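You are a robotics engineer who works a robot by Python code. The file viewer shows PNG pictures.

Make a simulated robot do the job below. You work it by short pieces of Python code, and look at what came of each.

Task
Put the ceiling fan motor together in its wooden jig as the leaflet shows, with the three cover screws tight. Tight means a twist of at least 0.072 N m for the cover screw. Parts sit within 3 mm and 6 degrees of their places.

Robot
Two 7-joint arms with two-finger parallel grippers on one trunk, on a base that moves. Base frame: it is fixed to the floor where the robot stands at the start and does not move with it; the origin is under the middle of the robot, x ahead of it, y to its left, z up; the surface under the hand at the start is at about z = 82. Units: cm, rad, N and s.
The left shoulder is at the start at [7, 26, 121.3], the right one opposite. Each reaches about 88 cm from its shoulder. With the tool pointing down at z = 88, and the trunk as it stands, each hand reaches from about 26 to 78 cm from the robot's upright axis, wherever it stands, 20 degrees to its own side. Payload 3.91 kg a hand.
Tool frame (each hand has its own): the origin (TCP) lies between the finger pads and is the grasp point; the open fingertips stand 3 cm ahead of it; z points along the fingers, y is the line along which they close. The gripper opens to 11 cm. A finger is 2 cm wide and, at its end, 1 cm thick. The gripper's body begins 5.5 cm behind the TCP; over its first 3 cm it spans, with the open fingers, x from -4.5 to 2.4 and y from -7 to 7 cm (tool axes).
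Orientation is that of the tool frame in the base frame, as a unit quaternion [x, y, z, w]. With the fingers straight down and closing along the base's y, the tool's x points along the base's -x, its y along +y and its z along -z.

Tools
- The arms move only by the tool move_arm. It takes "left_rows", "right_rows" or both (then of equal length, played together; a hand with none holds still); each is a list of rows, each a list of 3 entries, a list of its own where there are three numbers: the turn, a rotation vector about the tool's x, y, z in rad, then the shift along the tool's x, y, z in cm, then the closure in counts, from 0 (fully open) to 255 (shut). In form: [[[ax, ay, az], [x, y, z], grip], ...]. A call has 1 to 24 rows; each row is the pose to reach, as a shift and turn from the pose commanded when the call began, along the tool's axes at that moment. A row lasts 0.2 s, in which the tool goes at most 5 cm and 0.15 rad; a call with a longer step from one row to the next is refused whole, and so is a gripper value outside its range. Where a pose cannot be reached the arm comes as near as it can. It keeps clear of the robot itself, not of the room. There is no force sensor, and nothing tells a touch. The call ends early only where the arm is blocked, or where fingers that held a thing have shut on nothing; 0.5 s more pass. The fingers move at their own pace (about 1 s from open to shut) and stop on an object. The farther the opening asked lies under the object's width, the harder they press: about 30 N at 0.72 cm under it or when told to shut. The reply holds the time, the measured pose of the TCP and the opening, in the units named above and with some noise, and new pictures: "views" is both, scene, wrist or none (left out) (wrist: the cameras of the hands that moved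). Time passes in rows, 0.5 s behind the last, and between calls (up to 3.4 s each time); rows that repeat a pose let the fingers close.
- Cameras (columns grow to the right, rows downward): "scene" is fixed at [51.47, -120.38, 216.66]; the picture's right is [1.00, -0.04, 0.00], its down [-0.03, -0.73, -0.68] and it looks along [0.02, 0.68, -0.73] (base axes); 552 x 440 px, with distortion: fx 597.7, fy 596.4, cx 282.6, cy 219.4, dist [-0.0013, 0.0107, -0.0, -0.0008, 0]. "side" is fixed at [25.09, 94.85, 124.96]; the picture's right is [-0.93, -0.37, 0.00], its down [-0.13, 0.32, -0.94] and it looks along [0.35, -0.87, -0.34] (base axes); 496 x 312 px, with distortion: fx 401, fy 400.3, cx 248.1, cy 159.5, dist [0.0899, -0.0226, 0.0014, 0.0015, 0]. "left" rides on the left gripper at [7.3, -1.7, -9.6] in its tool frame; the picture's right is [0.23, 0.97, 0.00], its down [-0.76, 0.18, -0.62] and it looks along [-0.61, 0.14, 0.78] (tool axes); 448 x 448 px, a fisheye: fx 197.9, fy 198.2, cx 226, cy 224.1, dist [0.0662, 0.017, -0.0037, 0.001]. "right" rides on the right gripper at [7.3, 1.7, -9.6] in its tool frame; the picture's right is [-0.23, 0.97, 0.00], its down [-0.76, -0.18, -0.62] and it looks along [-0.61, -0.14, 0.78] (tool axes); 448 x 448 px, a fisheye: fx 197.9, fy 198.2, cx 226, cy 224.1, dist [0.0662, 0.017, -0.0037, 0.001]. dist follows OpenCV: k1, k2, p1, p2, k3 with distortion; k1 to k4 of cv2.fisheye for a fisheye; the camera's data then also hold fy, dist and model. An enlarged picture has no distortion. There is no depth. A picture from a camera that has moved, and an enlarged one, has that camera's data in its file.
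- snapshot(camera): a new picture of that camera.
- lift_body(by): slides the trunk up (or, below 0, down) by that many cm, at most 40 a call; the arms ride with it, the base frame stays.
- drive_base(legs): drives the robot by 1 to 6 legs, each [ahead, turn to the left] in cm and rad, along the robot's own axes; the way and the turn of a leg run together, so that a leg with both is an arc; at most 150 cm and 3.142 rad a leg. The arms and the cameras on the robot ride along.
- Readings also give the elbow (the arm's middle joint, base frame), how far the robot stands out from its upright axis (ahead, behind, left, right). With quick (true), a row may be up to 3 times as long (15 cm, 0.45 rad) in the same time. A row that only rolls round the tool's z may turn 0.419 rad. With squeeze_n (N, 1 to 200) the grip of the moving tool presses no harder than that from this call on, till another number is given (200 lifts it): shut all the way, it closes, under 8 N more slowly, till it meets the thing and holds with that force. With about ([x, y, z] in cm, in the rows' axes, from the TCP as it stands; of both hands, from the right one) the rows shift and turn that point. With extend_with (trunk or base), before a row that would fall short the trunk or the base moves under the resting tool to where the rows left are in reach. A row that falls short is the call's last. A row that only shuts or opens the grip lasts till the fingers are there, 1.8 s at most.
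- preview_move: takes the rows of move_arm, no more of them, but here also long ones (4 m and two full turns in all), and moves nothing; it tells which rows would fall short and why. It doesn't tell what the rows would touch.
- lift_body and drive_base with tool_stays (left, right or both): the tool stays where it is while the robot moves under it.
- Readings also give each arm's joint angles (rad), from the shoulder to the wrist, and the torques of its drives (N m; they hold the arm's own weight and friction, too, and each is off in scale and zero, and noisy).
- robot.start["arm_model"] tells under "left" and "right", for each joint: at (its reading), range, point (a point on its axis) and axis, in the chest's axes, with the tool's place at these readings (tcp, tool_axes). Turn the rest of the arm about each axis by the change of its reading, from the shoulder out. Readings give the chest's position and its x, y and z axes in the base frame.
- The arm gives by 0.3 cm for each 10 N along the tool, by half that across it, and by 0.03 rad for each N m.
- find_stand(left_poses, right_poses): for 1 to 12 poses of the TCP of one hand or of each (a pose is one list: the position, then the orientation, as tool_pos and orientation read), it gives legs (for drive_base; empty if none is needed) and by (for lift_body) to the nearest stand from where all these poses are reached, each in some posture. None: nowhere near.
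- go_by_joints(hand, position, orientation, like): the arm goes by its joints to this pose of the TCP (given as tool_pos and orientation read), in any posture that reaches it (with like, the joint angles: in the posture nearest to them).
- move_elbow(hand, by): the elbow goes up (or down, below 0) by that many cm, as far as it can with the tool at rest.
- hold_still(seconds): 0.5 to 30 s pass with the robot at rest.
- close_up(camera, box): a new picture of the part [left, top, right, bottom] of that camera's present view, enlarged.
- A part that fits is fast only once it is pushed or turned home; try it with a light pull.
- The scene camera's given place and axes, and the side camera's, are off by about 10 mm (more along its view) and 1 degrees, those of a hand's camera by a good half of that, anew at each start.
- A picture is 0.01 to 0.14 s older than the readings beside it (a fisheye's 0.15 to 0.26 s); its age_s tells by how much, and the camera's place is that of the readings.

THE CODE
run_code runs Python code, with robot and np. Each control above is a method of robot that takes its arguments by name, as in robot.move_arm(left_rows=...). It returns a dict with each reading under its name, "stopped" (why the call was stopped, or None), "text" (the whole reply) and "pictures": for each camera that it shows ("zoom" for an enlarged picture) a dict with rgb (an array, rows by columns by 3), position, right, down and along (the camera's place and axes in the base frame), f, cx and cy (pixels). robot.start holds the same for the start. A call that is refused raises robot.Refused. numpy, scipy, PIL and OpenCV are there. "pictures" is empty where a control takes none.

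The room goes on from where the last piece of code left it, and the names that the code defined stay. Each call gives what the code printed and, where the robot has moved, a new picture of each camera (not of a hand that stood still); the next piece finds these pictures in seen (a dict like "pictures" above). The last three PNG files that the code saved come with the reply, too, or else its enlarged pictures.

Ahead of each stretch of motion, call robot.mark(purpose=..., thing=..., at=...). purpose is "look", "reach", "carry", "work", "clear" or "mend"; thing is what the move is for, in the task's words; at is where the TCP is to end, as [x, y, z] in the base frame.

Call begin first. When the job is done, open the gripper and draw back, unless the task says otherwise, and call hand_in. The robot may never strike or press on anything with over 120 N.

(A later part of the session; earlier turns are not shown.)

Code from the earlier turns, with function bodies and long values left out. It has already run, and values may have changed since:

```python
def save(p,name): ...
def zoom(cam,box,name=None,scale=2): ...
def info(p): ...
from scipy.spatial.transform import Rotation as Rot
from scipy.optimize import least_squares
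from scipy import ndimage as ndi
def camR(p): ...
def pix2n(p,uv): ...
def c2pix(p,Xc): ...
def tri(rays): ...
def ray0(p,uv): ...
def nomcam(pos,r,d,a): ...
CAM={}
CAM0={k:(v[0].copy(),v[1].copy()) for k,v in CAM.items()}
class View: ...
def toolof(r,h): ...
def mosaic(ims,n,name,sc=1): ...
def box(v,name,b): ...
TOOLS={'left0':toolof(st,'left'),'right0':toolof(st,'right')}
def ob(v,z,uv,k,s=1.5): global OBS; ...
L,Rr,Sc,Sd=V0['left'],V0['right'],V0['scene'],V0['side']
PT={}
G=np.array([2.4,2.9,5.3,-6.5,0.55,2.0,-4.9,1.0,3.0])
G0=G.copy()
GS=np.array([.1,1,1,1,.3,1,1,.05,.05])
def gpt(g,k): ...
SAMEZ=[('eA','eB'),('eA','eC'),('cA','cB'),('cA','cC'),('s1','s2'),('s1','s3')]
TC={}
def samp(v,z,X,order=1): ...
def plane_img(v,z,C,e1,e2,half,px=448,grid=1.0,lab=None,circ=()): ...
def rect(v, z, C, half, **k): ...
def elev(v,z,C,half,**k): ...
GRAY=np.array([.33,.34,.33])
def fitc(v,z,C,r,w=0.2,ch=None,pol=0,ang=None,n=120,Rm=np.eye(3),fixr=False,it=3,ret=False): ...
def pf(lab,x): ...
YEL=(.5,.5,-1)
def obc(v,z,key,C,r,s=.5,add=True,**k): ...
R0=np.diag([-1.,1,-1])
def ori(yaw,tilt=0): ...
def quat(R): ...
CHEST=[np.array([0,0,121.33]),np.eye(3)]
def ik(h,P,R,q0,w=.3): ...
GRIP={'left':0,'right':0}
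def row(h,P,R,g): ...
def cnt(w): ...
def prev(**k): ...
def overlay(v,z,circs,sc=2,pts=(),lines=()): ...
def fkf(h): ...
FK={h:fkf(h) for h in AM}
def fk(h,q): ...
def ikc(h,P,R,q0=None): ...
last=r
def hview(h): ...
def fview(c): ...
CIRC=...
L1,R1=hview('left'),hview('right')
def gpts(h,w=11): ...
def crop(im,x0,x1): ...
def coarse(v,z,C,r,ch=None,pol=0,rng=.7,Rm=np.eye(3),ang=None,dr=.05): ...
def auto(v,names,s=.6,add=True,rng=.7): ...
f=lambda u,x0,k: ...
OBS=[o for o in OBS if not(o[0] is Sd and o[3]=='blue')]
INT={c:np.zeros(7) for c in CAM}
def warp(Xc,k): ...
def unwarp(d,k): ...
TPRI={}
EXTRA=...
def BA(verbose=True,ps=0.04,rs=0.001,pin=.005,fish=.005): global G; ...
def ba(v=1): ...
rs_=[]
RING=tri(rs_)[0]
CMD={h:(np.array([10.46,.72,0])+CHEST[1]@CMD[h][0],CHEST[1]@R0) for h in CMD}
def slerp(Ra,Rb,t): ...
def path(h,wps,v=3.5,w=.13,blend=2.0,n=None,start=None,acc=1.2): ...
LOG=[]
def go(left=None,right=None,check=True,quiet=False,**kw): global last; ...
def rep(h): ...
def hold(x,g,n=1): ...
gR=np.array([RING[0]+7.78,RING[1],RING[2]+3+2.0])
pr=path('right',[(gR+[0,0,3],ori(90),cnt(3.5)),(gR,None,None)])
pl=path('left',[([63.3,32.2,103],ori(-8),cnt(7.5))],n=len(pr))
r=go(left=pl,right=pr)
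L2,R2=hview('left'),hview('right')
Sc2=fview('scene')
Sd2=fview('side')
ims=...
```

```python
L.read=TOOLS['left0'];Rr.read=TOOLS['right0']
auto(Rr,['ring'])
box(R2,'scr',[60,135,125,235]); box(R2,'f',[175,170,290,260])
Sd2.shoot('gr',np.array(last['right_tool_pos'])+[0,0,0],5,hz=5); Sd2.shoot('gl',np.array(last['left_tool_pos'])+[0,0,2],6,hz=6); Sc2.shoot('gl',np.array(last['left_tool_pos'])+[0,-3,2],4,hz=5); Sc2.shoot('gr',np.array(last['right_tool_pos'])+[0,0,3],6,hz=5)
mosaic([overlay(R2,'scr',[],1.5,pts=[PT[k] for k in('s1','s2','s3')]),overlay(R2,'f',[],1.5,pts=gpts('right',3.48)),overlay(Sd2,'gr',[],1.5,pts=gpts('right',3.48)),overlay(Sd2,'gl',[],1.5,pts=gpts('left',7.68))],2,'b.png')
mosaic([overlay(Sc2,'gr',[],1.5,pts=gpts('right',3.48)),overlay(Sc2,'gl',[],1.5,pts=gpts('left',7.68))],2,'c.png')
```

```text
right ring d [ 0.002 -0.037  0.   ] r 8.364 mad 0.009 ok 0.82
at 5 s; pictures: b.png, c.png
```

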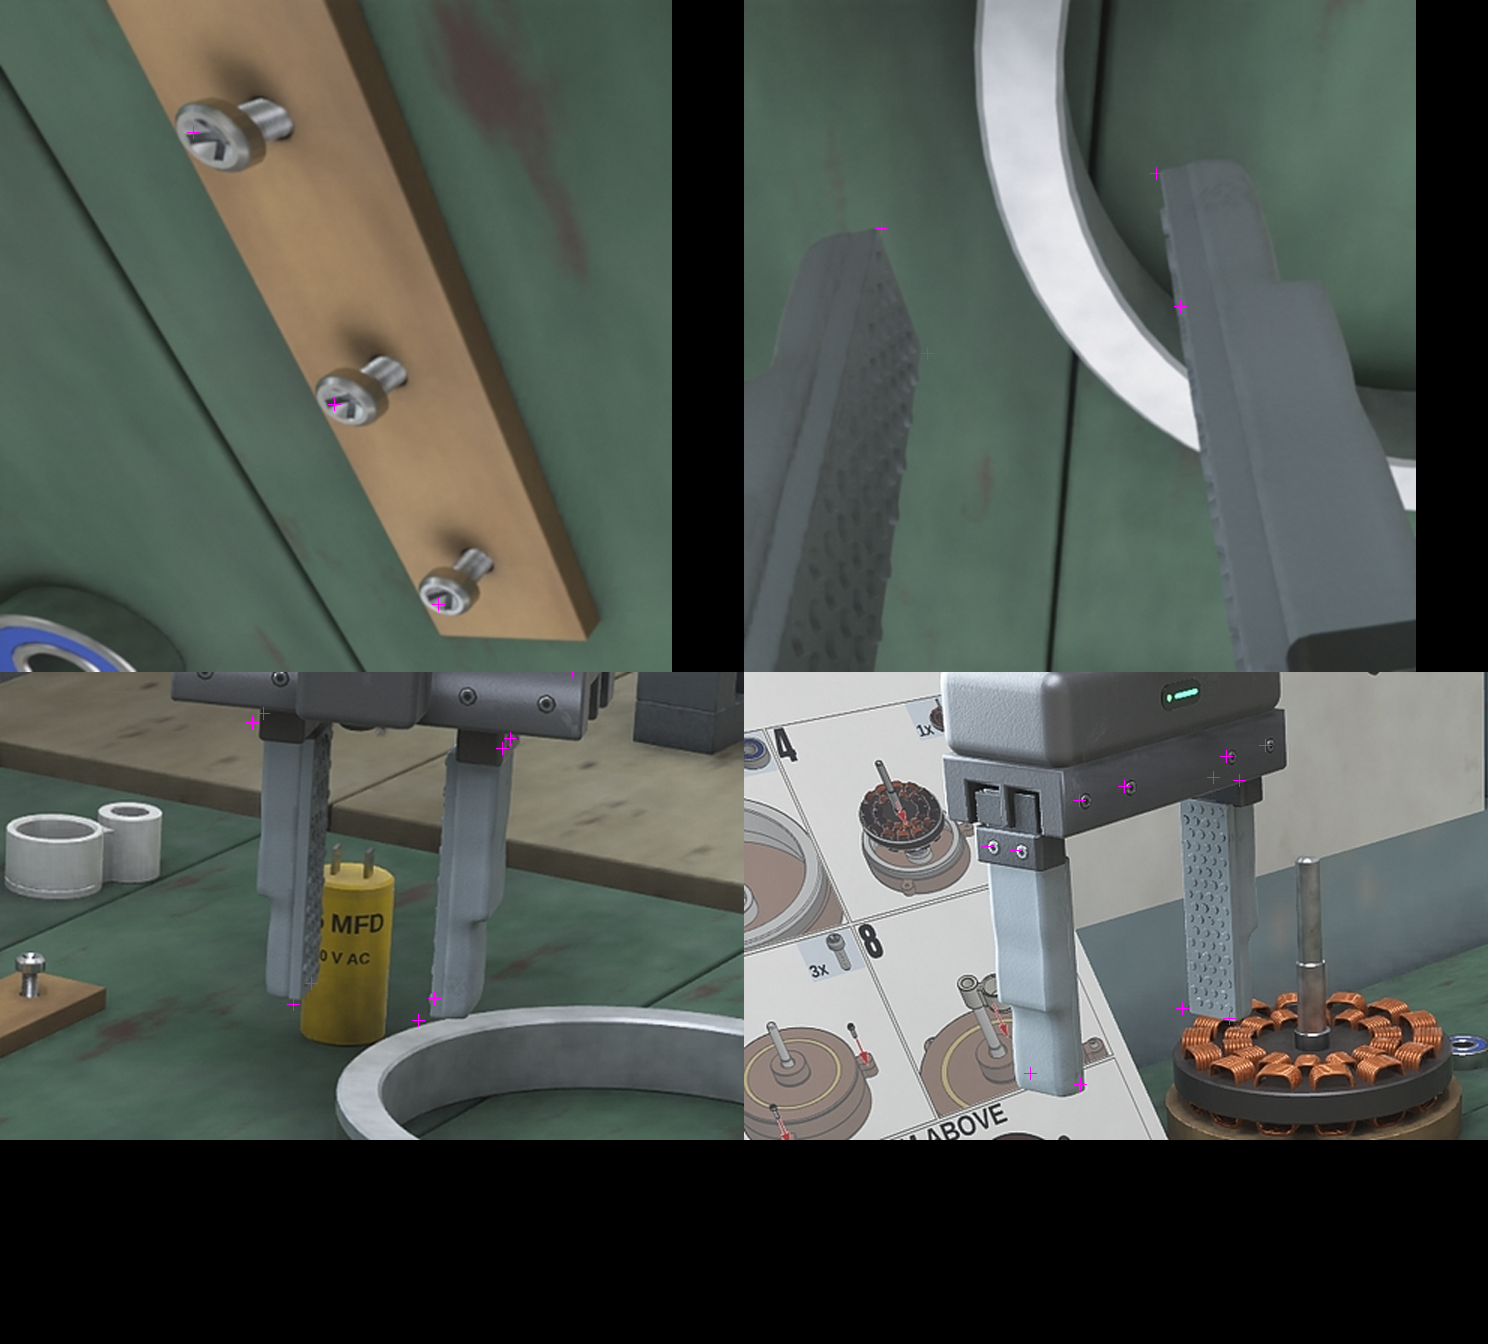

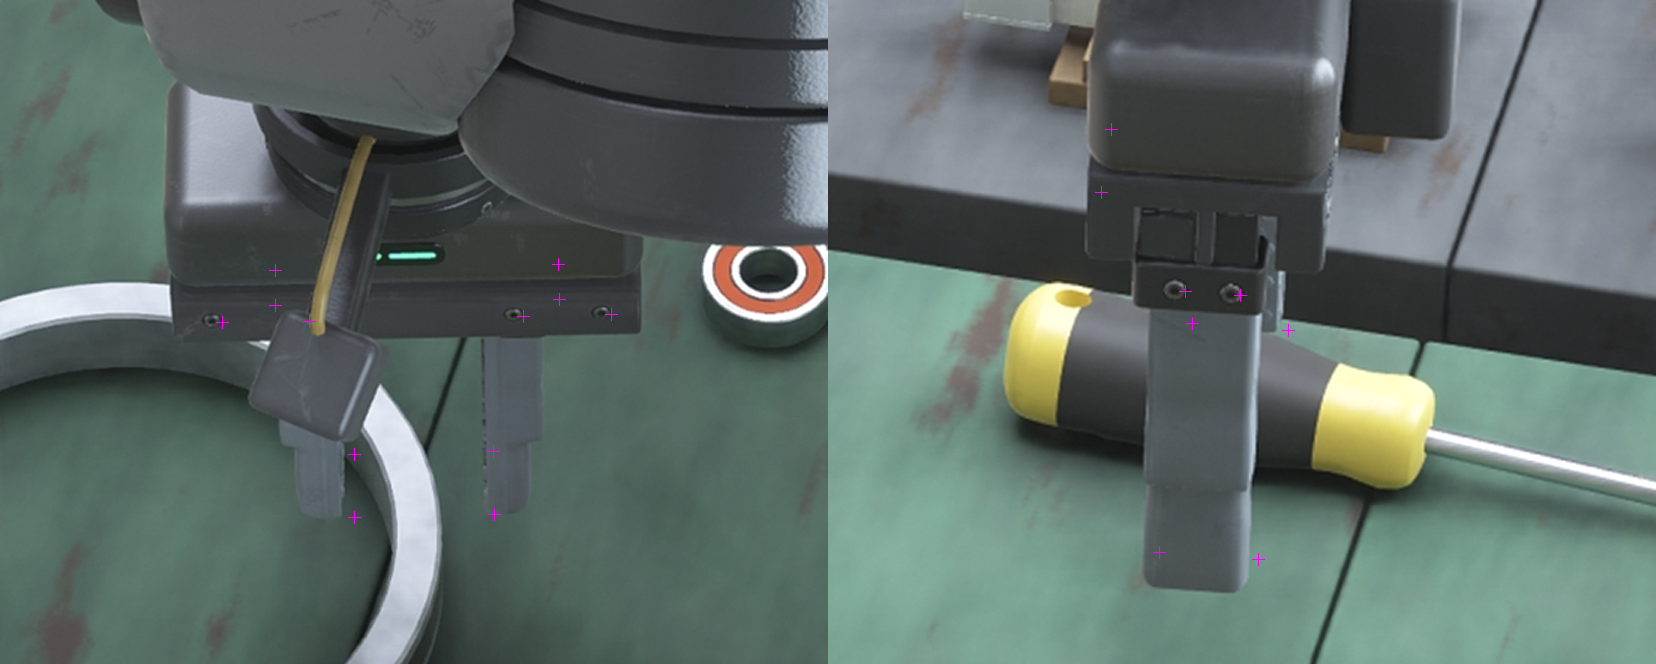

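```python
g=lambda u,ox=0,oy=0,sc=1.5:(np.array([u[0]-ox,u[1]-oy])+.5)/sc-.5
for u,k in[((206,138),'s3'),((341,403),'s2'),((440,598),'s1')]: ob(R2,'scr',g(u),k,1.5)
for u,k in [((1085,801),('b2',1,1)),((1131,787),('b1',1,1)),((1232,757),('b1',1,-1)),((1270,745),('b2',1,-1)),((992,847),('fb',-1,1)),((1021,851),('fb',1,1))]: ob(Sd2,'gl',g(u,744,672),(L2.tk,*k,7.68),.7)
for u,k in [((280,677),('b1',-1,-1)),((467,696),('b1',-1,1)),((546,703),('b2',-1,1))]: ob(Sd2,'gr',g(u,0,672),(R2.tk,*k,3.48),.7)
for u,k in [((212,320),('b2',1,1)),((513,314),('b1',1,-1)),((601,312),('b2',1,-1))]: ob(Sc2,'gr',g(u),(R2.tk,*k,3.48),.8)
for u,k in [((1175,289),('fb',1,-1)),((1231,293),('fb',-1,-1))]: ob(Sc2,'gl',g(u,828),(L2.tk,*k,7.68),.8)
for u,sx,sy in[((880,229),1,-1),((925,352),-1,-1),((1158,173),1,1)]: ob(R2,'f',g(u,744),(R2.tk,'tip',sx,sy,3.48),2)
for v in(L2,R2): TOOLS[v.tk]=(CMD[v.cam][0].copy(),v.read[1])
TPRI[L1.tk]=TPRI[R1.tk]=(.3,.006)
def ba(v=1): BA(v,ps=.08,rs=.002,pin=.004,fish=.004)
ba(2)
for v in (Sc,Rr,R2): pf('ring',fitc(v,'ring',PT['ring'],8.35,pol=-1,w=.2))
```

```text
rms 3.4987123706022145 cost 336.5606428931213
 big side None shaft shaft [-3.268  1.373]
 big side None red red [-1.002 -2.095]
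 big right right4 ring ring [-8.396 15.085]
 big right right4 scr s3 [ 0.494 -2.65 ]
 big side None gr ('right4', 'b1', -1, -1, 3.48) [-4.065 37.05 ]
 big side None gr ('right4', 'b1', -1, 1, 3.48) [ 1.416 32.612]
 big side None gr ('right4', 'b2', -1, 1, 3.48) [ 2.52  29.475]
left [ 0.655  0.184 -1.092] [ 0.448 -0.067 -0.613] int [-3.186 -0.298 -1.059 -1.642 -0.86   0.919  3.219]
right [0.186 0.003 0.552] [-0.231 -0.295 -0.511] int [-3.561 -0.352  4.572 -3.765 -2.112 -1.163  0.024]
scene [ 0.077 -0.009 -0.066] [-0.243 -0.45  -0.203] int [ 0.195 -0.95  -3.762  0.     0.    -0.     0.   ]
side [-0.039 -0.228 -0.062] [-0.858  0.512 -0.445] int [ 1.721  9.596  9.226  0.    -0.    -0.     0.   ]
left0 [-0.038 -0.05   0.03 ] [-0.411  0.679  0.089]
right0 [-0.024 -0.006  0.188] [ 0.691 -0.064  0.648]
left1 [ 0.232 -0.121 -0.07 ] [ 6.222 -4.47  -1.838]
right2 [ 0.137  0.016 -0.094] [ 3.555 -6.923  1.608]
left3 [-0.014 -0.065 -0.005] [-2.813  1.088  2.894]
right4 [ 0.052  0.188 -0.244] [ -2.982 -10.473  -4.243]
G [ 2.289  2.535  4.611 -6.304  0.545  1.694 -4.758  1.005  3.004]
blue [ 73.386 -17.992  83.006] [0.078 0.073 0.134]
boss [63.271 32.049 86.567] [0.07  0.086 0.129]
cA [53.261 31.628 83.039] [0.071 0.087 0.134]
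cB [68.618 23.51  83.04 ] [0.075 0.083 0.134]
cC [67.914 41.006 83.039] [0.087 0.114 0.134]
cap [ 51.903 -28.108  87.101] [0.07  0.084 0.152]
cup [ 64.35  -39.303  84.059] [0.087 0.103 0.149]
eA [43.556 10.933 84.84 ] [0.072 0.083 0.135]
eB [55.606 -1.437 84.842] [0.058 0.065 0.135]
eC [60.283 15.202 84.838] [0.066 0.07  0.135]
hub [53.149  8.232 83.524] [0.058 0.06  0.134]
red [ 58.434 -10.159  83.116] [0.059 0.061 0.134]
ring [ 41.495 -19.248  84.161] [0.067 0.091 0.184]
s1 [ 63.237 -18.506  83.904] [0.068 0.072 0.137]
s2 [ 62.143 -22.304  83.904] [0.07  0.075 0.137]
s3 [ 61.055 -26.077  83.905] [0.071 0.08  0.137]
shaft [76.213 -5.671 96.246] [0.084 0.095 0.137]
slv [ 62.398 -41.474  84.302] [0.083 0.101 0.143]
yel [63.263 32.046 84.807] [0.071 0.086 0.131]
ring [ 41.473 -19.209  84.161] r 8.331 mad 0.014 ok 0.99
ring [ 41.458 -19.289  84.161] r 8.318 mad 0.008 ok 0.83
ring [ 41.478 -19.315  84.161] r 8.441 mad 0.024 ok 0.68
at 5 s; pictures: none, as the robot has not moved
```

```python
OBS=[o for o in OBS if not(o[0] is Sd2 and o[1]=='gr')]
ba(2)
ims=[]
for v in (Sc,Rr,R2):
    x=fitc(v,'ring',PT['ring'],8.35,pol=-1,w=.2); pf('ring',x); ims.append(rect(v,'ring',x[0],9,px=600,grid=0,circ=[x[1]]))
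mosaic(ims,3,'a.png')
```

```text
rms 0.5434934353291355 cost 56.428607141902866
 big side None shaft shaft [-2.972  1.155]
 big left left1 drv cC [2.228 0.419]
left [ 0.694  0.169 -1.013] [ 0.22  -0.059 -0.648] int [-1.482 -0.857 -0.674 -0.325 -1.447  0.243  2.174]
right [ 0.213 -0.001  0.648] [-0.459  0.064 -0.425] int [-2.43   1.323  2.608 -2.317  0.739 -1.224  0.609]
scene [-0.566 -0.076 -0.013] [-0.457 -0.134 -0.395] int [-0.142  0.163 -0.278 -0.     0.    -0.    -0.   ]
side [-0.258 -0.123 -0.311] [-0.348 -0.11  -0.112] int [ 2.065  2.074  1.218  0.    -0.    -0.     0.   ]
left0 [-0.022  0.01  -0.055] [-0.698  0.282 -0.632]
right0 [-0.053  0.062  0.037] [0.953 1.569 0.164]
left1 [ 0.296 -0.082 -0.113] [ 6.439 -3.815 -1.989]
right2 [ 0.147  0.075 -0.135] [ 2.787 -4.96   0.857]
left3 [ 0.042  0.011 -0.07 ] [-2.208  1.313  2.007]
right4 [ 0.007 -0.088  0.126] [ 1.74  -0.671 -0.023]
G [ 2.323  2.527  4.595 -6.25   0.547  1.68  -4.713  0.995  2.999]
blue [ 73.604 -17.893  82.792] [0.072 0.068 0.127]
boss [63.444 32.168 86.407] [0.069 0.079 0.125]
cA [53.438 31.743 82.841] [0.07  0.081 0.128]
cB [68.823 23.658 82.844] [0.073 0.078 0.128]
cC [68.071 41.103 82.842] [0.086 0.105 0.128]
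cap [ 52.053 -28.022  86.797] [0.067 0.079 0.143]
cup [ 64.552 -39.236  83.786] [0.081 0.095 0.139]
eA [43.724 11.039 84.598] [0.069 0.08  0.129]
eB [55.771 -1.316 84.6  ] [0.056 0.061 0.128]
eC [60.469 15.304 84.597] [0.064 0.065 0.129]
hub [53.322  8.342 83.289] [0.056 0.056 0.127]
red [ 58.613 -10.057  82.886] [0.056 0.056 0.126]
ring [ 41.621 -19.204  83.903] [0.062 0.073 0.157]
s1 [ 63.444 -18.421  83.679] [0.065 0.067 0.128]
s2 [ 62.356 -22.263  83.679] [0.065 0.068 0.128]
s3 [ 61.269 -26.093  83.678] [0.066 0.07  0.128]
shaft [76.357 -5.553 96.13 ] [0.081 0.091 0.132]
slv [ 62.604 -41.418  84.013] [0.077 0.092 0.134]
yel [63.44  32.166 84.649] [0.07  0.079 0.127]
ring [ 41.593 -19.18   83.903] r 8.348 mad 0.008 ok 1.00
ring [ 41.63  -19.216  83.903] r 8.309 mad 0.010 ok 0.83
ring [ 41.67  -19.208  83.903] r 8.287 mad 0.008 ok 0.93
at 5 s; pictures: a.png
```

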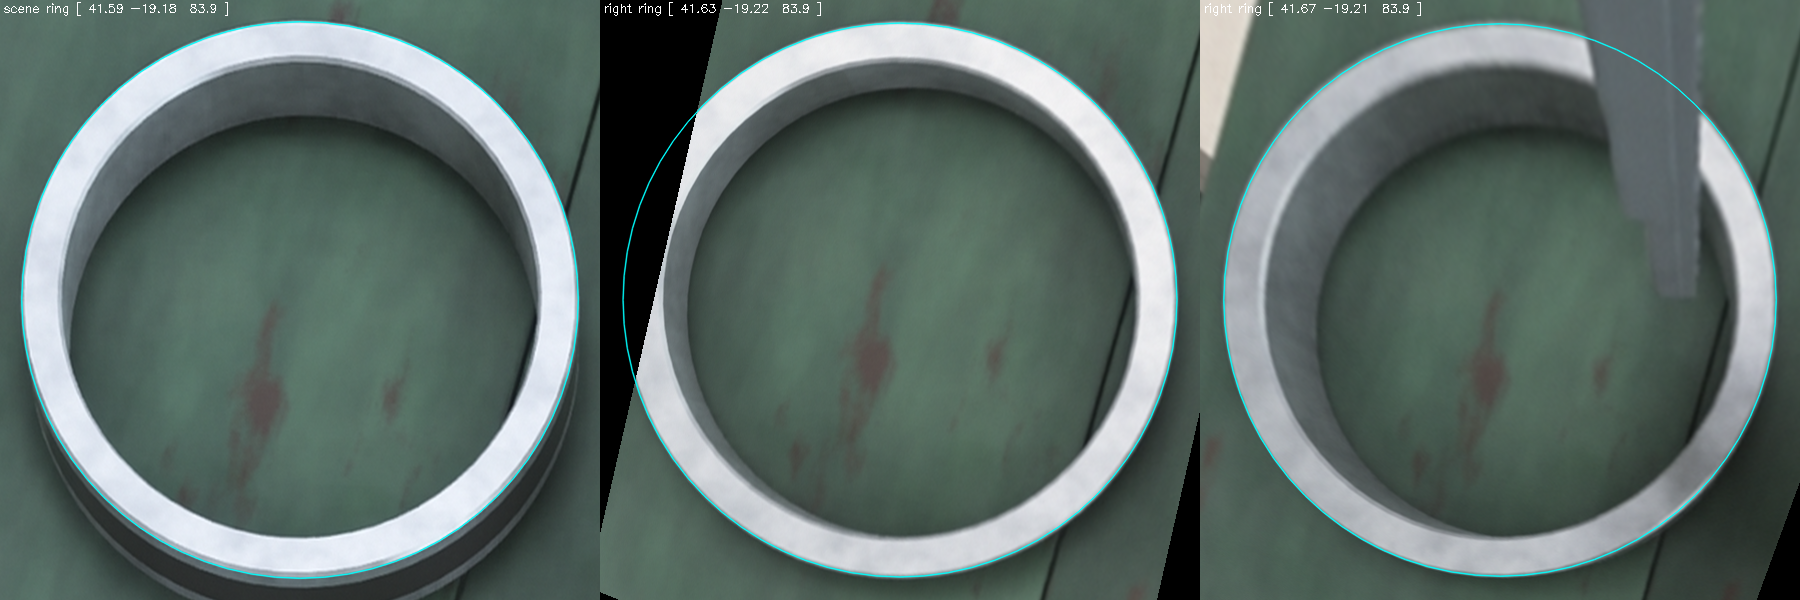

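```python
p=np.array([49.39,-19.12,85.62])
robot.mark(purpose='reach',thing='rotor ring',at=p.tolist())
a=path('right',[(p,None,cnt(2.8))],v=2,acc=.8)
go(right=a+hold(a[-1],255,1))
robot.mark(purpose='carry',thing='rotor ring',at=[61.1,8.35,87.6])
go(right=path('right',[(p+[0,0,4.8],None,None)],v=1.5,acc=.5))
R3=hview('right');R3.tool=(CMD['right'][0]+[0,-.09,.12],R3.read[1]);Sd3=fview('side');Sc3=fview('scene')
C=PT['ring']+[0,0,4.8]; Sd3.shoot('ring',C,10,hz=3);Sc3.shoot('ring',C,10,hz=3);box(R3,'ring',[200,25,445,275])
mosaic([overlay(v,'ring',[(C,8.35)],1.4) for v in(Sd3,Sc3,R3)],2,'a.png')
```

```text
t=7.1 right cmd [ 49.39 -19.12  85.62] read-cmd [0.   0.04 0.04] [-4.  1.  0.] open 1.2 
   q [1.696, 0.609, -2.213, 2.346, -1.075, -0.304, 1.777] tq [17.87, -0.6, 5.77, 1.56, -0.13, -0.25, 0.22] chest 121.34
t=9.5 right cmd [ 49.39 -19.12  90.42] read-cmd [ 0.02 -0.14 -0.06] [ 1.  1. -1.] open 1.21 
   q [1.822, 0.628, -2.168, 2.433, -1.121, -0.194, 1.85] tq [17.57, -2.42, 6.23, 2.22, -0.05, 0.46, 0.22] chest 121.34
at 10 s; pictures: scene, right, side, a.png
```

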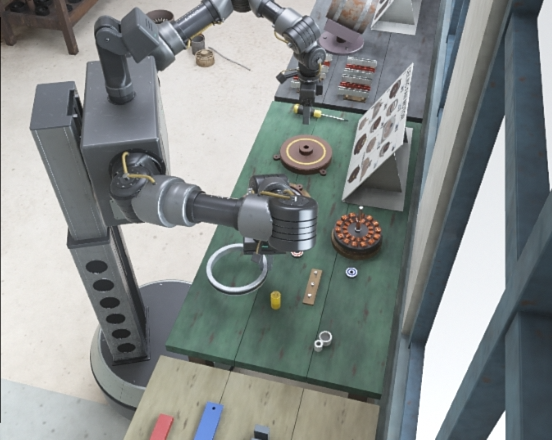

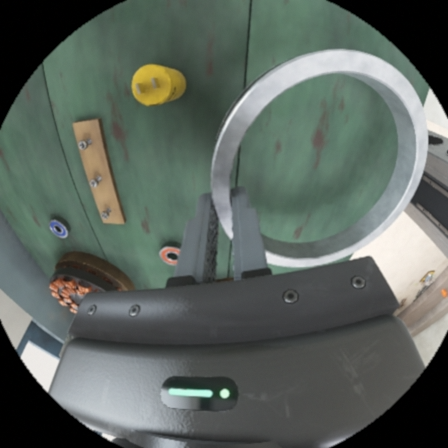

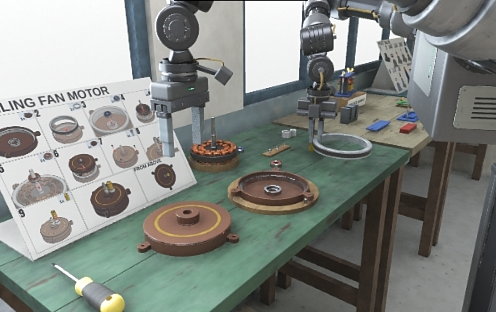

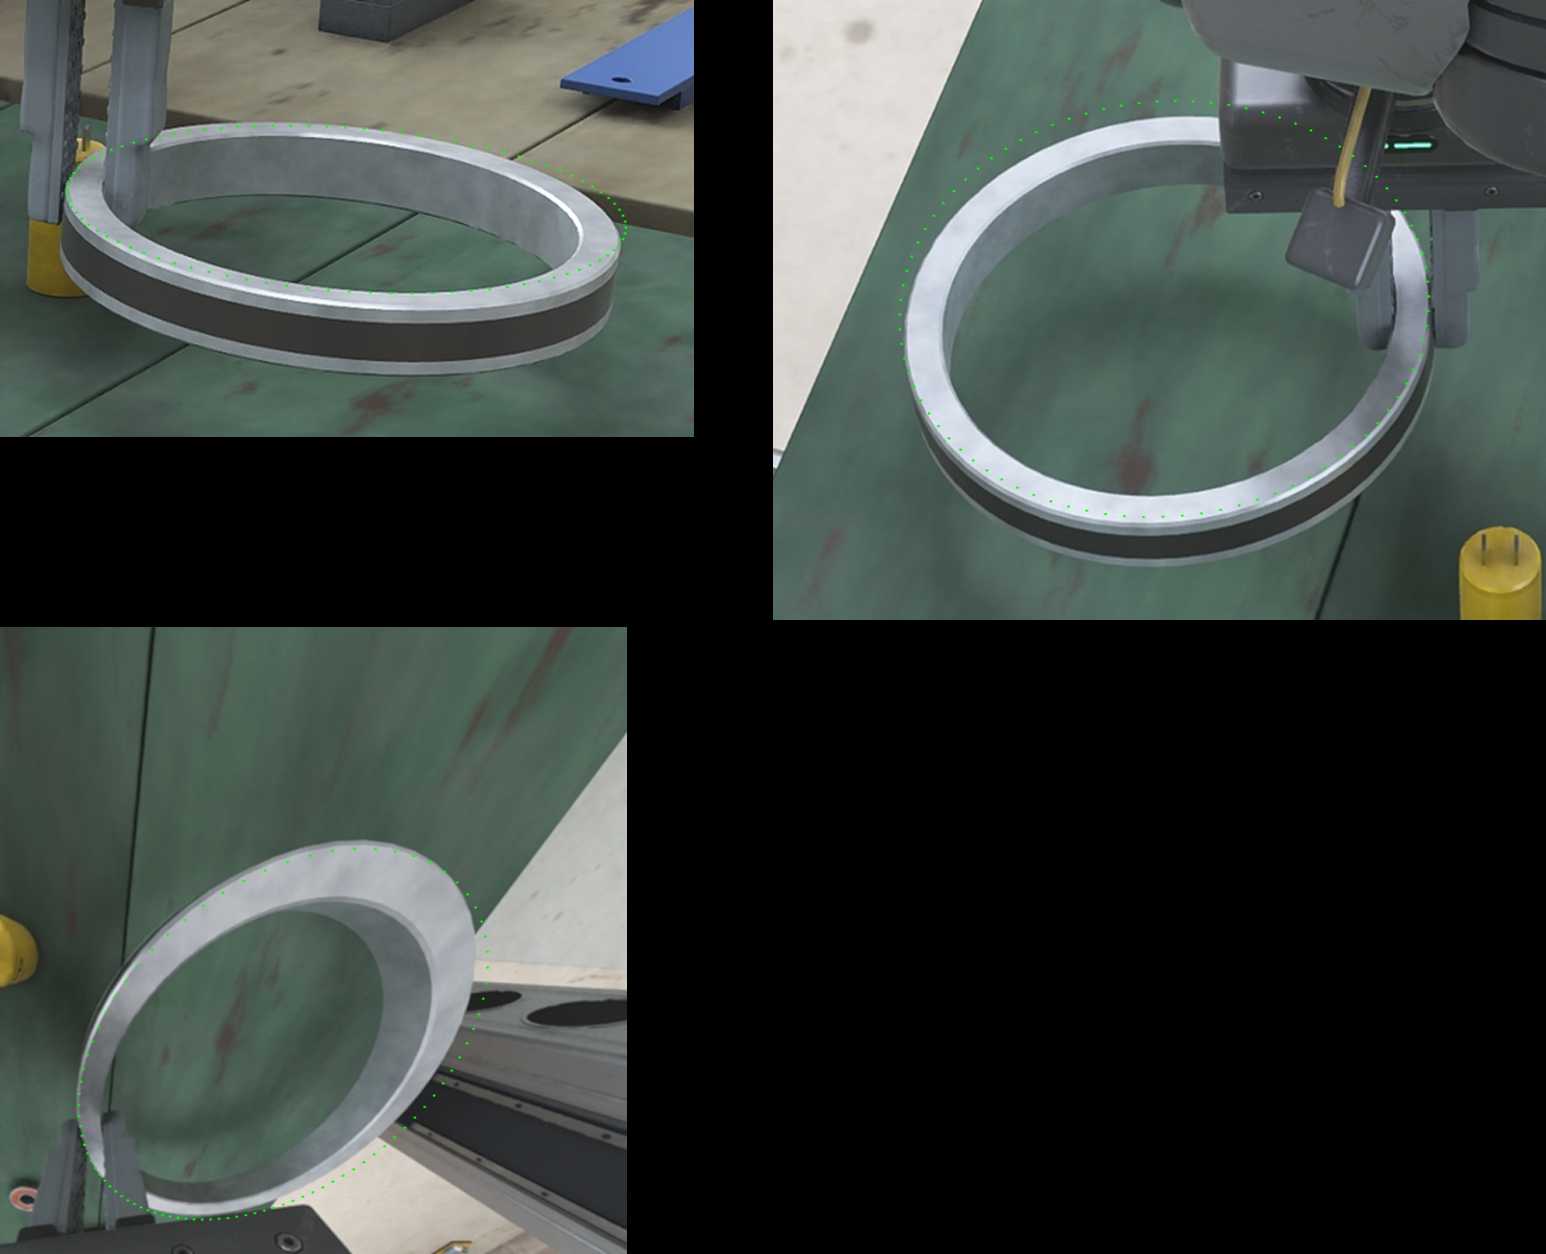

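```python
def tiltR(t): return Rot.from_rotvec([t[0],t[1],0]).as_matrix()
def edgepts(v,z,C,Rm,c,w,n=72):
    zz,r,side=c[:3]; opt=c[3] if len(c)>3 else {}
    th=np.linspace(0,2*np.pi,n,endpoint=False); D=np.c_[np.cos(th),np.sin(th),0*th]
    X=C+(D*r+[0,0,zz])@Rm.T; to=(v.pose()[0]-X)@Rm; to[:,2]=0; f=(D*to).sum(1)/np.linalg.norm(to,axis=1)
    m={'near':f>.2,'far':f<-.05,'all':f>-2}[side]
    uv=v.proj(z,X); u2=v.proj(z,C+(np.c_[np.cos(th+.01),np.sin(th+.01),0*th]*r+[0,0,zz])@Rm.T)-uv; nn=np.c_[u2[:,1],-u2[:,0]];nn/=np.linalg.norm(nn,axis=1)[:,None]
    nn*=np.sign(((v.proj(z,X+D@Rm.T*.01)-uv)*nn).sum(1))[:,None]
    sc=np.linalg.norm(np.stack([((v.proj(z,X+e*.01)-uv)*nn).sum(1) for e in np.eye(3)]),axis=0)*100
    t=np.linspace(-1,1,41); ww=np.maximum(w*sc,2.5); U=uv[:,None]+nn[:,None]*(t[None]*ww[:,None])[...,None]; im=v.z[z]['rgb']
    I=np.stack([ndi.map_coordinates(im[...,k].astype(float),[U[...,1],U[...,0]],order=1,cval=np.nan) for k in range(3)],-1)
    g=ndi.gaussian_filter1d(I,1.5,axis=1,order=1,mode='nearest'); pol=opt.get('pol',0)
    s=np.linalg.norm(g,axis=2) if pol==0 else pol*(g@np.array(opt.get('ch',GRAY)))
    m&=~np.isnan(s).any(1); s=np.nan_to_num(s); j=s.argmax(1); mx=s.max(1); m&=(j>1)&(j<39)&(mx*20/ww>opt.get('min',2.5))
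    out=[]
    for q in np.where(m)[0]:
        a=b=j[q]
        while a>0 and s[q,a-1]>.5*mx[q]: a-=1
        while b<40 and s[q,b+1]>.5*mx[q]: b+=1
        k=s[q,a:b+1]-.5*mx[q]; out.append(uv[q]+nn[q]*ww[q]*(k@t[a:b+1])/k.sum())
    return D[m],np.array(out).reshape(-1,2),nn[m],sc[m]
def fitpose(vs,model,C,tilt=(0,0),ws=(.3,.15,.08,.05),ts=1.0,free=0,zs=10,use=None,quiet=False):
    x=np.r_[C,tilt].astype(float); M=np.array([c[:2] for c in model],float); M0=M.copy(); x0=x.copy()
    for w in ws:
        E=[(v,z,i,*edgepts(v,z,x[:3],tiltR(x[3:]),(*M[i],*c[2:]),w)) for k,(v,z) in enumerate(vs) for i,c in enumerate(model) if use is None or use[k] is None or i in use[k]]
        E=[e for e in E if len(e[3])]
        def f(y,split=False):
            Rm=tiltR(y[3:5]); Mm=y[5:].reshape(-1,2) if free else M
            o=[((v.proj(z,y[:3]+(D*Mm[i,1]+[0,0,Mm[i,0]])@Rm.T)-uv)*nn).sum(1)/sc for v,z,i,D,uv,nn,sc in E]
            if split: return o
            o=np.concatenate(o); c=max(w/5,.012); o=np.sign(o)*np.sqrt(np.log1p((o/c)**2))*c/.03
            return np.r_[o,(y[3:5]-x0[3:5])/ts,(y[2]-x0[2])/zs,(Mm-M0).ravel()/(free or 1)]
        s=least_squares(f,np.r_[x,M.ravel()] if free else x); x=s.x[:5]
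        if free: M=s.x[5:].reshape(-1,2)
    if not quiet: print('pose',x[:3],'tilt deg',np.degrees(x[3:]),'|',' '.join(f'{e[0].cam[:2]}{e[2]}:{len(o)}/{np.median(o)*10:+.2f}/{np.median(np.abs(o))*10:.2f}' for e,o in zip(E,f(s.x,True))))
    return x[:3],x[3:],[(*M[i],*c[2:]) for i,c in enumerate(model)]
def drawm(v,z,model,C,t,sc=1.4,**k): return overlay(v,z,[(C+tiltR(t)[:,2]*c[0],c[1],tiltR(t)) for c in model],sc,**k)
mring=[(-.4,8.42,'near',dict(pol=-1)),(-1.8,8.42,'near',dict(pol=1)),(0,8.33,'far',dict(pol=-1)),(0,7.2,'near',dict(pol=1)),(-2.1,7.12,'far',dict(pol=1))]
C,t,mring=fitpose([(Sd,'ring'),(Sc,'ring')],mring,[41.6,-19.2,83.95],ws=(.2,.1,.06),free=.1,zs=.02); print([np.round(c[:2],3) for c in mring])
C,t,_=fitpose([(Sd3,'ring'),(Sc3,'ring')],mring,[41.75,-19.3,88.4],tilt=(-.02,-.035))
mosaic([drawm(v,'ring',mring,C,t) for v in(Sd3,Sc3,R3)],2,'a.png')
```

```text
pose [ 41.595 -19.19   83.962] tilt deg [-0.089  0.012] | si0:30/-0.00/0.04 si1:30/+0.01/0.04 si2:36/-0.01/0.04 si3:30/+0.01/0.07 si4:31/+0.00/0.04 sc0:29/+0.03/0.05 sc1:29/+0.02/0.04 sc2:37/+0.00/0.04 sc3:29/-0.00/0.05 sc4:37/-0.01/0.03
[array([-0.429,  8.369]), array([-1.629,  8.361]), array([0.032, 8.303]), array([0.058, 7.213]), array([-2.044,  7.155])]
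pose [ 41.715 -19.477  88.412] tilt deg [-1.24  -2.212] | si0:30/-0.01/0.04 si1:30/-0.01/0.06 si2:32/-0.00/0.07 si3:30/+0.00/0.04 si4:31/-0.00/0.08 sc0:30/+0.01/0.07 sc1:30/+0.03/0.07 sc2:28/-0.02/0.07 sc3:30/-0.07/0.11 sc4:20/+0.01/0.07
at 10 s; pictures: a.png
```

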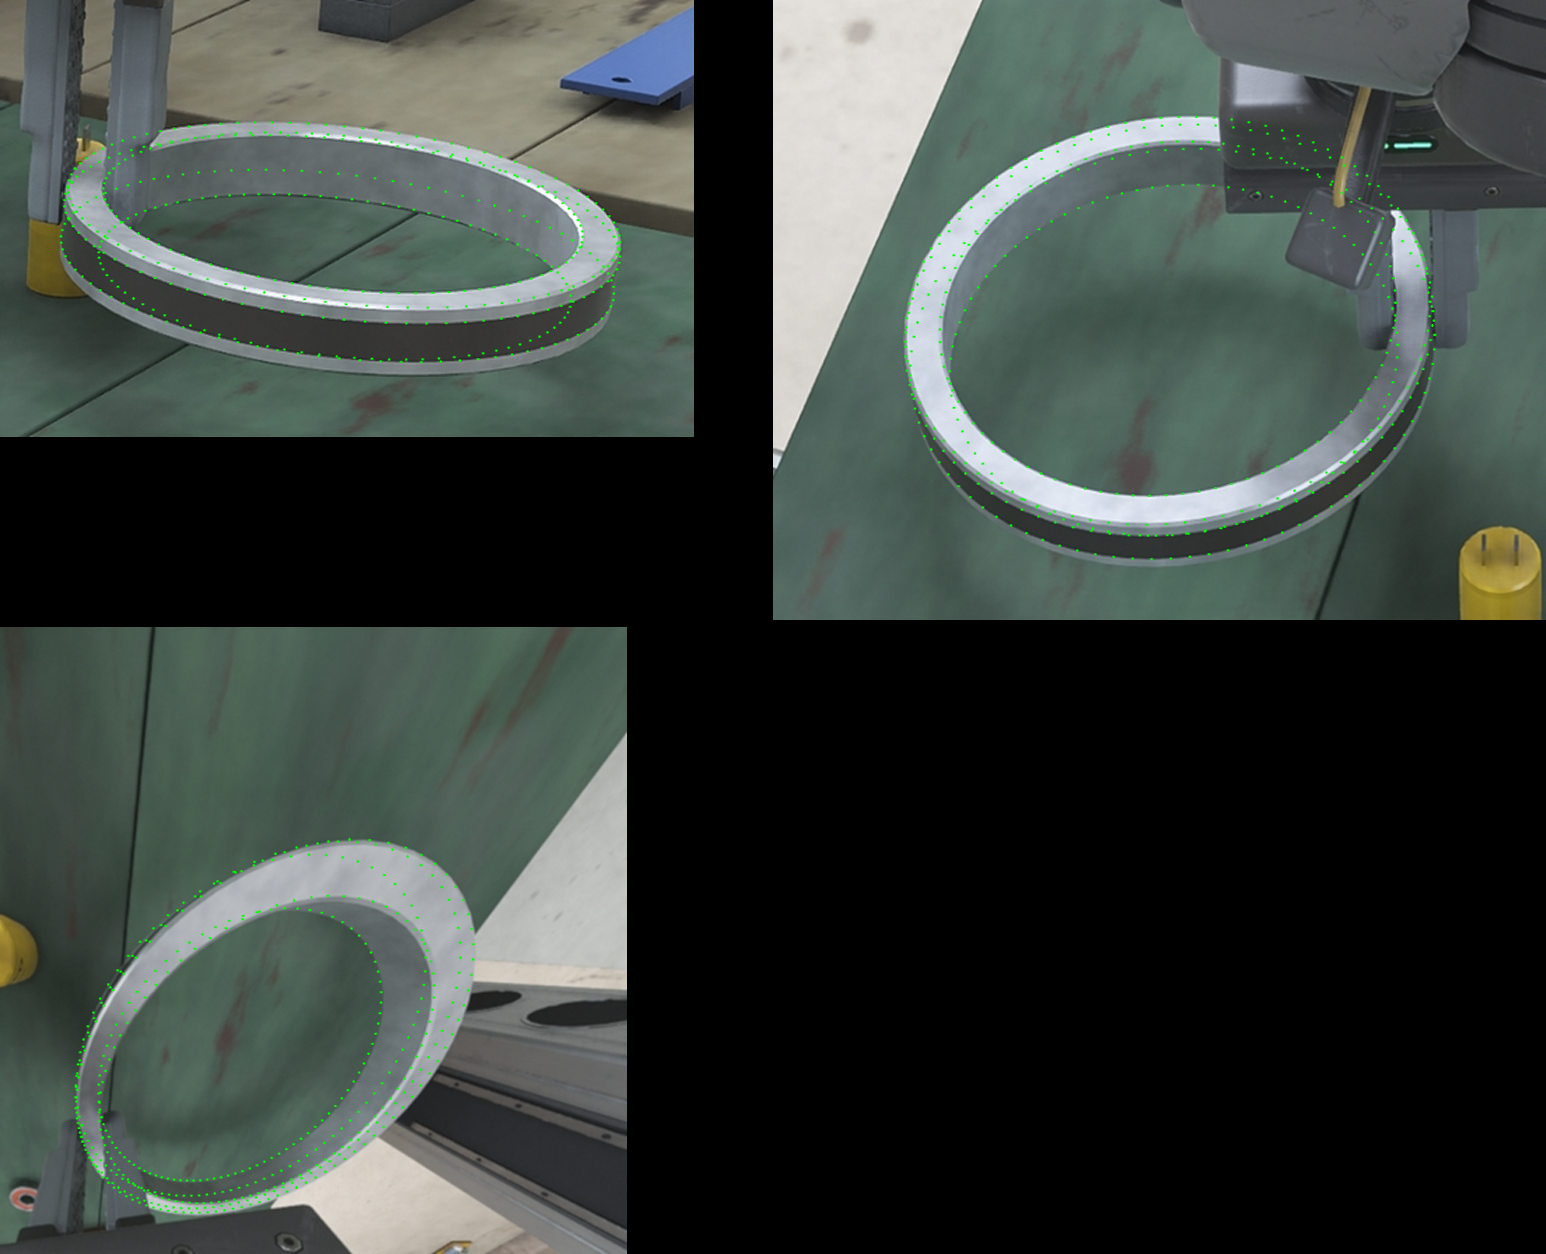

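```python
def handfor(h,C,t,Cn,tn=(0,0),yaw=0):
    D=tiltR(tn)@Rot.from_euler('z',yaw,degrees=True).as_matrix()@tiltR(t).T
    return np.array(Cn,float)+D@(CMD[h][0]-C),D@CMD[h][1]
J=PT['hub'][:2].copy()
p,R=handfor('right',C,t,[*J,87.45])
a=path('right',[(p+[0,0,1.6],R,None),(p,R,None)],v=3,acc=.7,blend=1.5)
go(right=a)
Sd3=fview('side');Sc3=fview('scene');L3=hview('left');L3.tool=TC[L2.tk]
C=np.r_[J,87.45]; Sd3.shoot('ring',C-[0,0,2],10.5,hz=3);Sc3.shoot('ring',C-[0,0,2],10.5,hz=3);box(L3,'ring',[15,10,150,150]);R3=hview('right');R3.tool=(CMD['right'][0]+[0,-.09,.12],R3.read[1]);box(R3,'ring',[200,45,400,275])
C,t,_=fitpose([(Sd3,'ring'),(L3,'ring')],mring,C)
mosaic([drawm(v,'ring',mring,C,t) for v in(Sd3,Sc3,L3,R3)],2,'a.png')
```

```text
clock: 11.1
left_tool_pos: [63.25, 32.09, 102.93]
left_orientation: [0.07, 0.998, 0.0, 0.0]
left_opening: 7.68
left_joint angles: [2.009, 0.429, -2.093, 1.6, -1.229, 0.386, 2.416]
left_joint torques: [21.95, -3.33, 6.99, -4.62, 0.32, -0.11, 0.45]
left_elbow: [43.98, 45.75, 135.14]
right_tool_pos: [52.58, -10.94, 90.56]
right_orientation: [-0.707, 0.708, 0.007, -0.002]
right_opening: 0.0
right_joint angles: [1.803, 0.41, -2.105, 2.225, -1.082, -0.075, 1.887]
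right_joint torques: [19.15, -0.74, 6.25, 0.69, -0.07, 0.04, 0.16]
right_elbow: [57.8, -31.07, 127.89]
right joints allow a turn about the tool's z of: [1.047, -4.887]
trunk travel left (down, up): [-72.5, 21.5]
robot x, y, heading: [10.4, 0.69, 0.147]
stands out: [62.1, 28.4, 47.3, 46.2]
chest position: [10.42, 0.77, 121.47]
chest axes: [[0.9888, 0.1493, 0.0001], [-0.1493, 0.9888, 0.0006], [0.0, -0.0006, 1.0]]
stopped in row 6 (right hand): the held thing left the tool; the commanded pose is now the measured one
Traceback (most recent call last):
  File "code31", line 8, in <module>
    go(right=a)
    ~~^^^^^^^^^
  File "code24", line 43, in go
    if r['stopped'] or 'short' in r['text']: print(r['text']); raise RuntimeError('stopped')
                                                               ^^^^^^^^^^^^^^^^^^^^^^^^^^^^^
RuntimeError: stopped
at 11 s; pictures: scene, right, side
```

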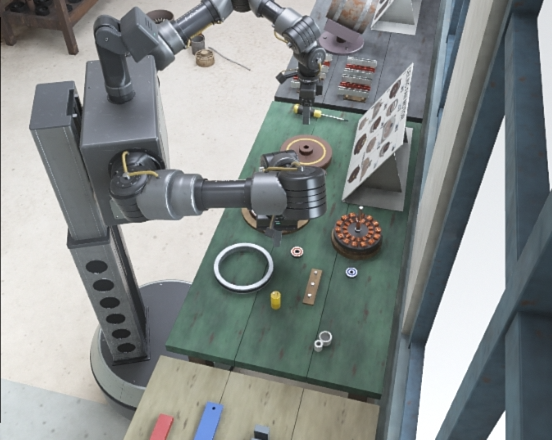

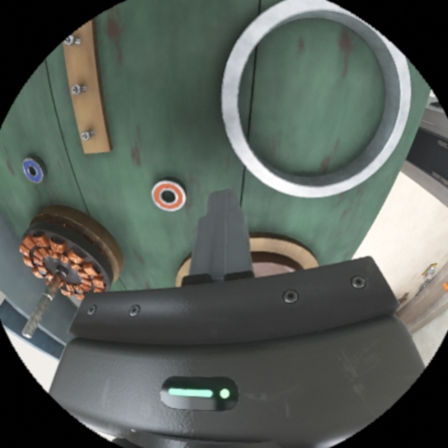

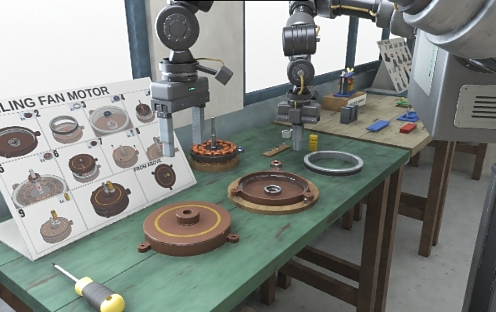

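```python
print(fk('right',last['right_joint angles'])[0], Rot.from_matrix(fk('right',last['right_joint angles'])[1]@ori(90).T).as_rotvec()*1000)
Rt=camR(seen['right'])@CAM0['right'][1].T; print(Rot.from_matrix(Rt@ori(90).T).as_rotvec()*1000)
CMD['right']=(np.array(last['right_tool_pos']),fk('right',last['right_joint angles'])[1]); GRIP['right']=255
Sd3=fview('side');Sc3=fview('scene')
C=Sc.onz('full',(243.5,266),83.96); Sd3.shoot('ring',C,10,hz=3);Sc3.shoot('ring',C,10,hz=3)
RC,t,_=fitpose([(Sd3,'ring'),(Sc3,'ring')],mring,C,ws=(.5,.3,.15,.08,.05))
auto(Sc3,['red'],add=False);auto(Sd3,['hub'],add=False)
for al in(0,15,25,35,45):
    u=np.array([-np.sin(np.radians(al)),np.cos(np.radians(al)),0])*7.76
    print(al)
    for C in(np.r_[RC[:2],86],np.r_[J,89]):
        for h,P,R in[('left',C+u,ori(al-180)),('right',C-u,ori(al)),('right',C-u,ori(al+180))]:
            q,e=ikc(h,P,R); print('  ',h,P,np.round(q,2),'err %.2f'%e,'j5',FK[h](q)[2][4].round(0))
mosaic([drawm(v,'ring',mring,RC,t,1) for v in(Sd3,Sc3)],2,'a.png')
```

```text
[ 52.64  -10.947  90.368] [ 6.098 13.48  -1.389]
[ 6.685 12.703 -0.447]
pose [ 43.235 -15.632  83.963] tilt deg [-0.073  0.003] | si0:29/+0.03/0.05 si1:29/+0.01/0.04 si2:37/-0.04/0.06 si3:30/-0.01/0.06 si4:31/+0.05/0.06 sc0:29/+0.03/0.07 sc1:29/+0.04/0.05 sc2:37/+0.03/0.05 sc3:30/-0.01/0.07 sc4:37/-0.00/0.07
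scene red d [-0.002 -0.007  0.   ] r 1.433 mad 0.003 ok 1.00
side hub d [ 0.008 -0.001  0.   ] r 2.214 mad 0.011 ok 1.00
0
   left [43.235 -7.872 86.   ] [ 1.41 -0.4  -1.74  1.62 -1.47 -0.15  0.3 ] err 0.32 j5 [ 44.  -8. 113.]
   right [ 43.235 -23.392  86.   ] [ 1.82  0.58 -2.57  2.51 -0.81 -0.49 -2.94] err 0.90 j5 [ 48. -23. 111.]
   right [ 43.235 -23.392  86.   ] [ 1.82  0.58 -2.57  2.51 -0.81 -0.49  0.2 ] err 0.90 j5 [ 48. -23. 111.]
   left [53.322 16.102 89.   ] [ 1.67  0.2  -1.93  1.91 -1.22 -0.02 -0.03] err 0.00 j5 [ 54.  16. 116.]
   right [53.322  0.582 89.   ] [ 1.72  0.12 -2.    1.96 -1.14 -0.02 -2.75] err 0.00 j5 [ 53.   1. 116.]
   right [53.322  0.582 89.   ] [ 1.67  0.14 -1.93  1.96 -1.22 -0.04  0.37] err 0.00 j5 [ 54.   1. 116.]
15
   left [41.227 -8.136 86.   ] [ 1.4  -0.4  -1.74  1.69 -1.47 -0.17  0.63] err 0.88 j5 [ 43.  -7. 113.]
   right [ 45.244 -23.127  86.   ] [ 1.85  0.62 -2.57  2.48 -0.8  -0.44  3.  ] err 0.75 j5 [ 49. -23. 112.]
   right [ 45.244 -23.127  86.   ] [ 1.73  0.69 -2.33  2.5  -1.04 -0.42 -0.04] err 0.01 j5 [ 48. -22. 112.]
   left [51.314 15.838 89.   ] [ 1.67  0.2  -1.93  1.99 -1.22 -0.05  0.3 ] err 0.00 j5 [ 52.  16. 116.]
   right [55.331  0.847 89.   ] [ 1.96 -0.05 -2.39  1.93 -0.67  0.11 -2.97] err 0.01 j5 [ 55.   0. 116.]
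   right [55.331  0.847 89.   ] [ 1.67  0.14 -1.93  1.88 -1.22 -0.01  0.04] err 0.00 j5 [ 55.   1. 116.]
25
   left [39.956 -8.599 86.   ] [ 1.39 -0.4  -1.74  1.72 -1.47 -0.18  0.84] err 1.48 j5 [ 42.  -7. 113.]
   right [ 46.515 -22.665  86.   ] [ 1.75  0.68 -2.34  2.46 -1.02 -0.39  2.9 ] err 0.02 j5 [ 49. -22. 112.]
   right [ 46.515 -22.665  86.   ] [ 1.74  0.69 -2.32  2.46 -1.03 -0.39 -0.24] err 0.01 j5 [ 49. -22. 112.]
   left [50.043 15.375 89.   ] [ 1.67  0.19 -1.94  2.03 -1.22 -0.06  0.53] err 0.00 j5 [ 51.  15. 116.]
   right [56.602  1.31  89.   ] [ 1.64  0.15 -1.88  1.82 -1.26 -0.01  2.95] err 0.01 j5 [ 57.   1. 116.]
   right [56.602  1.31  89.   ] [ 1.66  0.14 -1.93  1.83 -1.22  0.01 -0.18] err 0.00 j5 [ 57.   1. 116.]
35
   left [38.784 -9.275 86.   ] [ 1.37 -0.4  -1.73  1.75 -1.47 -0.2   1.04] err 2.21 j5 [ 41.  -7. 112.]
   right [ 47.686 -21.988  86.   ] [ 1.75  0.67 -2.32  2.42 -1.02 -0.36  2.71] err 0.01 j5 [ 50. -22. 112.]
   right [ 47.686 -21.988  86.   ] [ 1.75  0.67 -2.32  2.42 -1.02 -0.36 -0.44] err 0.01 j5 [ 50. -22. 112.]
   left [48.871 14.699 89.   ] [ 1.67  0.17 -1.94  2.07 -1.22 -0.08  0.76] err 0.00 j5 [ 49.  15. 116.]
   right [57.773  1.986 89.   ] [ 1.66  0.12 -1.93  1.77 -1.22  0.02  2.74] err 0.00 j5 [ 58.   2. 116.]
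   right [57.773  1.986 89.   ] [ 1.66  0.12 -1.93  1.77 -1.22  0.02 -0.4 ] err 0.00 j5 [ 58.   2. 116.]
45
   left [ 37.748 -10.144  86.   ] [ 1.35 -0.4  -1.73  1.76 -1.47 -0.21  1.22] err 3.05 j5 [ 41.  -7. 112.]
   right [ 48.722 -21.119  86.   ] [ 1.76  0.64 -2.32  2.38 -1.   -0.33  2.52] err 0.01 j5 [ 51. -21. 112.]
   right [ 48.722 -21.119  86.   ] [ 1.76  0.64 -2.32  2.38 -1.   -0.33 -0.62] err 0.01 j5 [ 51. -21. 112.]
   left [47.835 13.83  89.   ] [ 1.67  0.14 -1.94  2.09 -1.22 -0.08  0.99] err 0.00 j5 [ 48.  14. 116.]
   right [58.809  2.855 89.   ] [ 1.66  0.1  -1.93  1.7  -1.22  0.04  2.53] err 0.00 j5 [ 58.   3. 116.]
   right [58.809  2.855 89.   ] [ 1.66  0.1  -1.93  1.7  -1.22  0.04 -0.61] err 0.00 j5 [ 58.   3. 116.]
at 11 s; pictures: a.png
```

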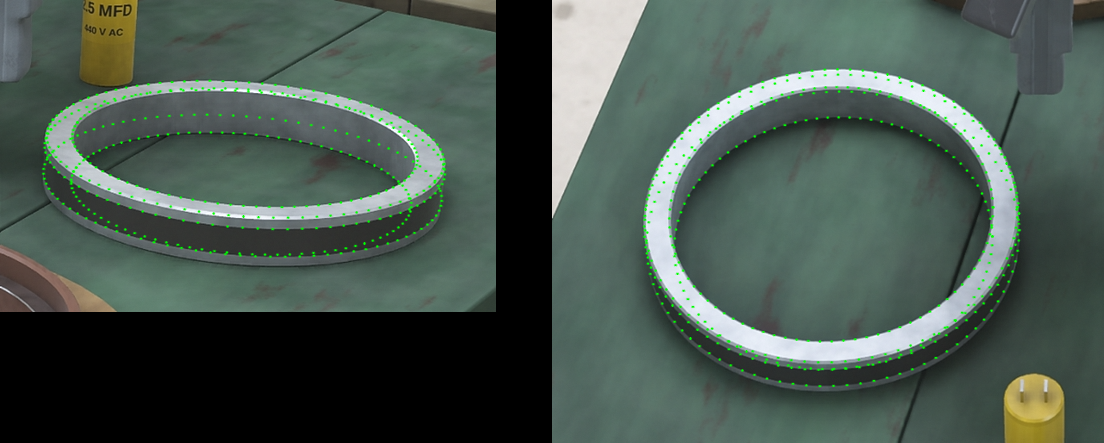

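```python
def ringpose(C,az,psi): return np.array(C)+7.76*np.array([np.cos(np.radians(az)),np.sin(np.radians(az)),0]),ori(psi)
def test(al,ar,pl,pr_,yaw=0):
    print('==',al,ar,pl,pr_)
    Lw=[([55,12,97],ori((pl-8)/2),180)];Rw=[([50,-22,93],ori((pr_+90)/2),180)]
    for C,y,g in[(np.r_[RC[:2],91],0,180),(np.r_[RC[:2],85.8],0,255),(np.r_[RC[:2],90],0,255),(np.r_[J,90],yaw,255),(np.r_[J,87.6],yaw,255)]:
        Lw.append((*ringpose(C,al+y,pl+y),g));Rw.append((*ringpose(C,ar+y,pr_+y),g))
    prev(left=Lw,right=Rw)
test(80,-65,-190,25,10);test(80,-75,-190,195);test(70,-65,-200,25,10);test(55,-65,-35,25,0);test(55,-75,-35,195,0)
```

```text
== 80 -65 -190 25
left hand would fall short: row 2, 3, 4, 5 (row 2: joint 5, 7 at its end (1 is at the shoulder); short by 16.1 cm and 3.246 rad; another posture of the arm reaches the last pose; with extend_with the robot looks for a place from which the rows are in reach)
right hand would fall short: row 2 (row 2: joint 3, 4 at its end (1 is at the shoulder); short by 0.7 cm and 0.07 rad; another posture of the arm reaches the last pose; with extend_with the robot looks for a place from which the rows are in reach)
== 80 -75 -190 195
left hand would fall short: row 2, 3, 4, 5, 6 (row 2: joint 5, 7 at its end (1 is at the shoulder); short by 16.1 cm and 3.246 rad; another posture of the arm reaches the last pose; with extend_with the robot looks for a place from which the rows are in reach)
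right hand would fall short: row 2, 3, 4, 5, 6 (row 2: joint 3, 4 at its end (1 is at the shoulder); short by 2.4 cm and 0.401 rad; another posture of the arm reaches the last pose; with extend_with the robot looks for a place from which the rows are in reach)
== 70 -65 -200 25
left hand would fall short: row 2, 3, 4, 5, 6 (row 2: joint 5, 7 at its end (1 is at the shoulder); short by 15.3 cm and 3.037 rad; another posture of the arm reaches the last pose; with extend_with the robot looks for a place from which the rows are in reach)
right hand would fall short: row 2, 5, 6 (row 2: joint 3, 4 at its end (1 is at the shoulder); short by 0.7 cm and 0.07 rad; another posture of the arm reaches the last pose; with extend_with the robot looks for a place from which the rows are in reach)
== 55 -65 -35 25
left hand would fall short: row 2, 3, 4 (row 2: joint 2, 5 at its end (1 is at the shoulder); short by 0.8 cm and 0.0 rad; another posture of the arm reaches the last pose; with extend_with the robot looks for a place from which the rows are in reach)
right hand would fall short: row 2, 5, 6 (row 2: joint 3, 4 at its end (1 is at the shoulder); short by 0.8 cm and 0.105 rad; another posture of the arm reaches the last pose; with extend_with the robot looks for a place from which the rows are in reach)
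== 55 -75 -35 195
left hand would fall short: row 2, 3, 4 (row 2: joint 2, 5 at its end (1 is at the shoulder); short by 0.8 cm and 0.0 rad; another posture of the arm reaches the last pose; with extend_with the robot looks for a place from which the rows are in reach)
right hand would fall short: row 2, 3, 4 (row 2: joint 3, 4 at its end (1 is at the shoulder); short by 2.4 cm and 0.401 rad; another posture of the arm reaches the last pose; with extend_with the robot looks for a place from which the rows are in reach)
at 11 s; pictures: scene, side
```

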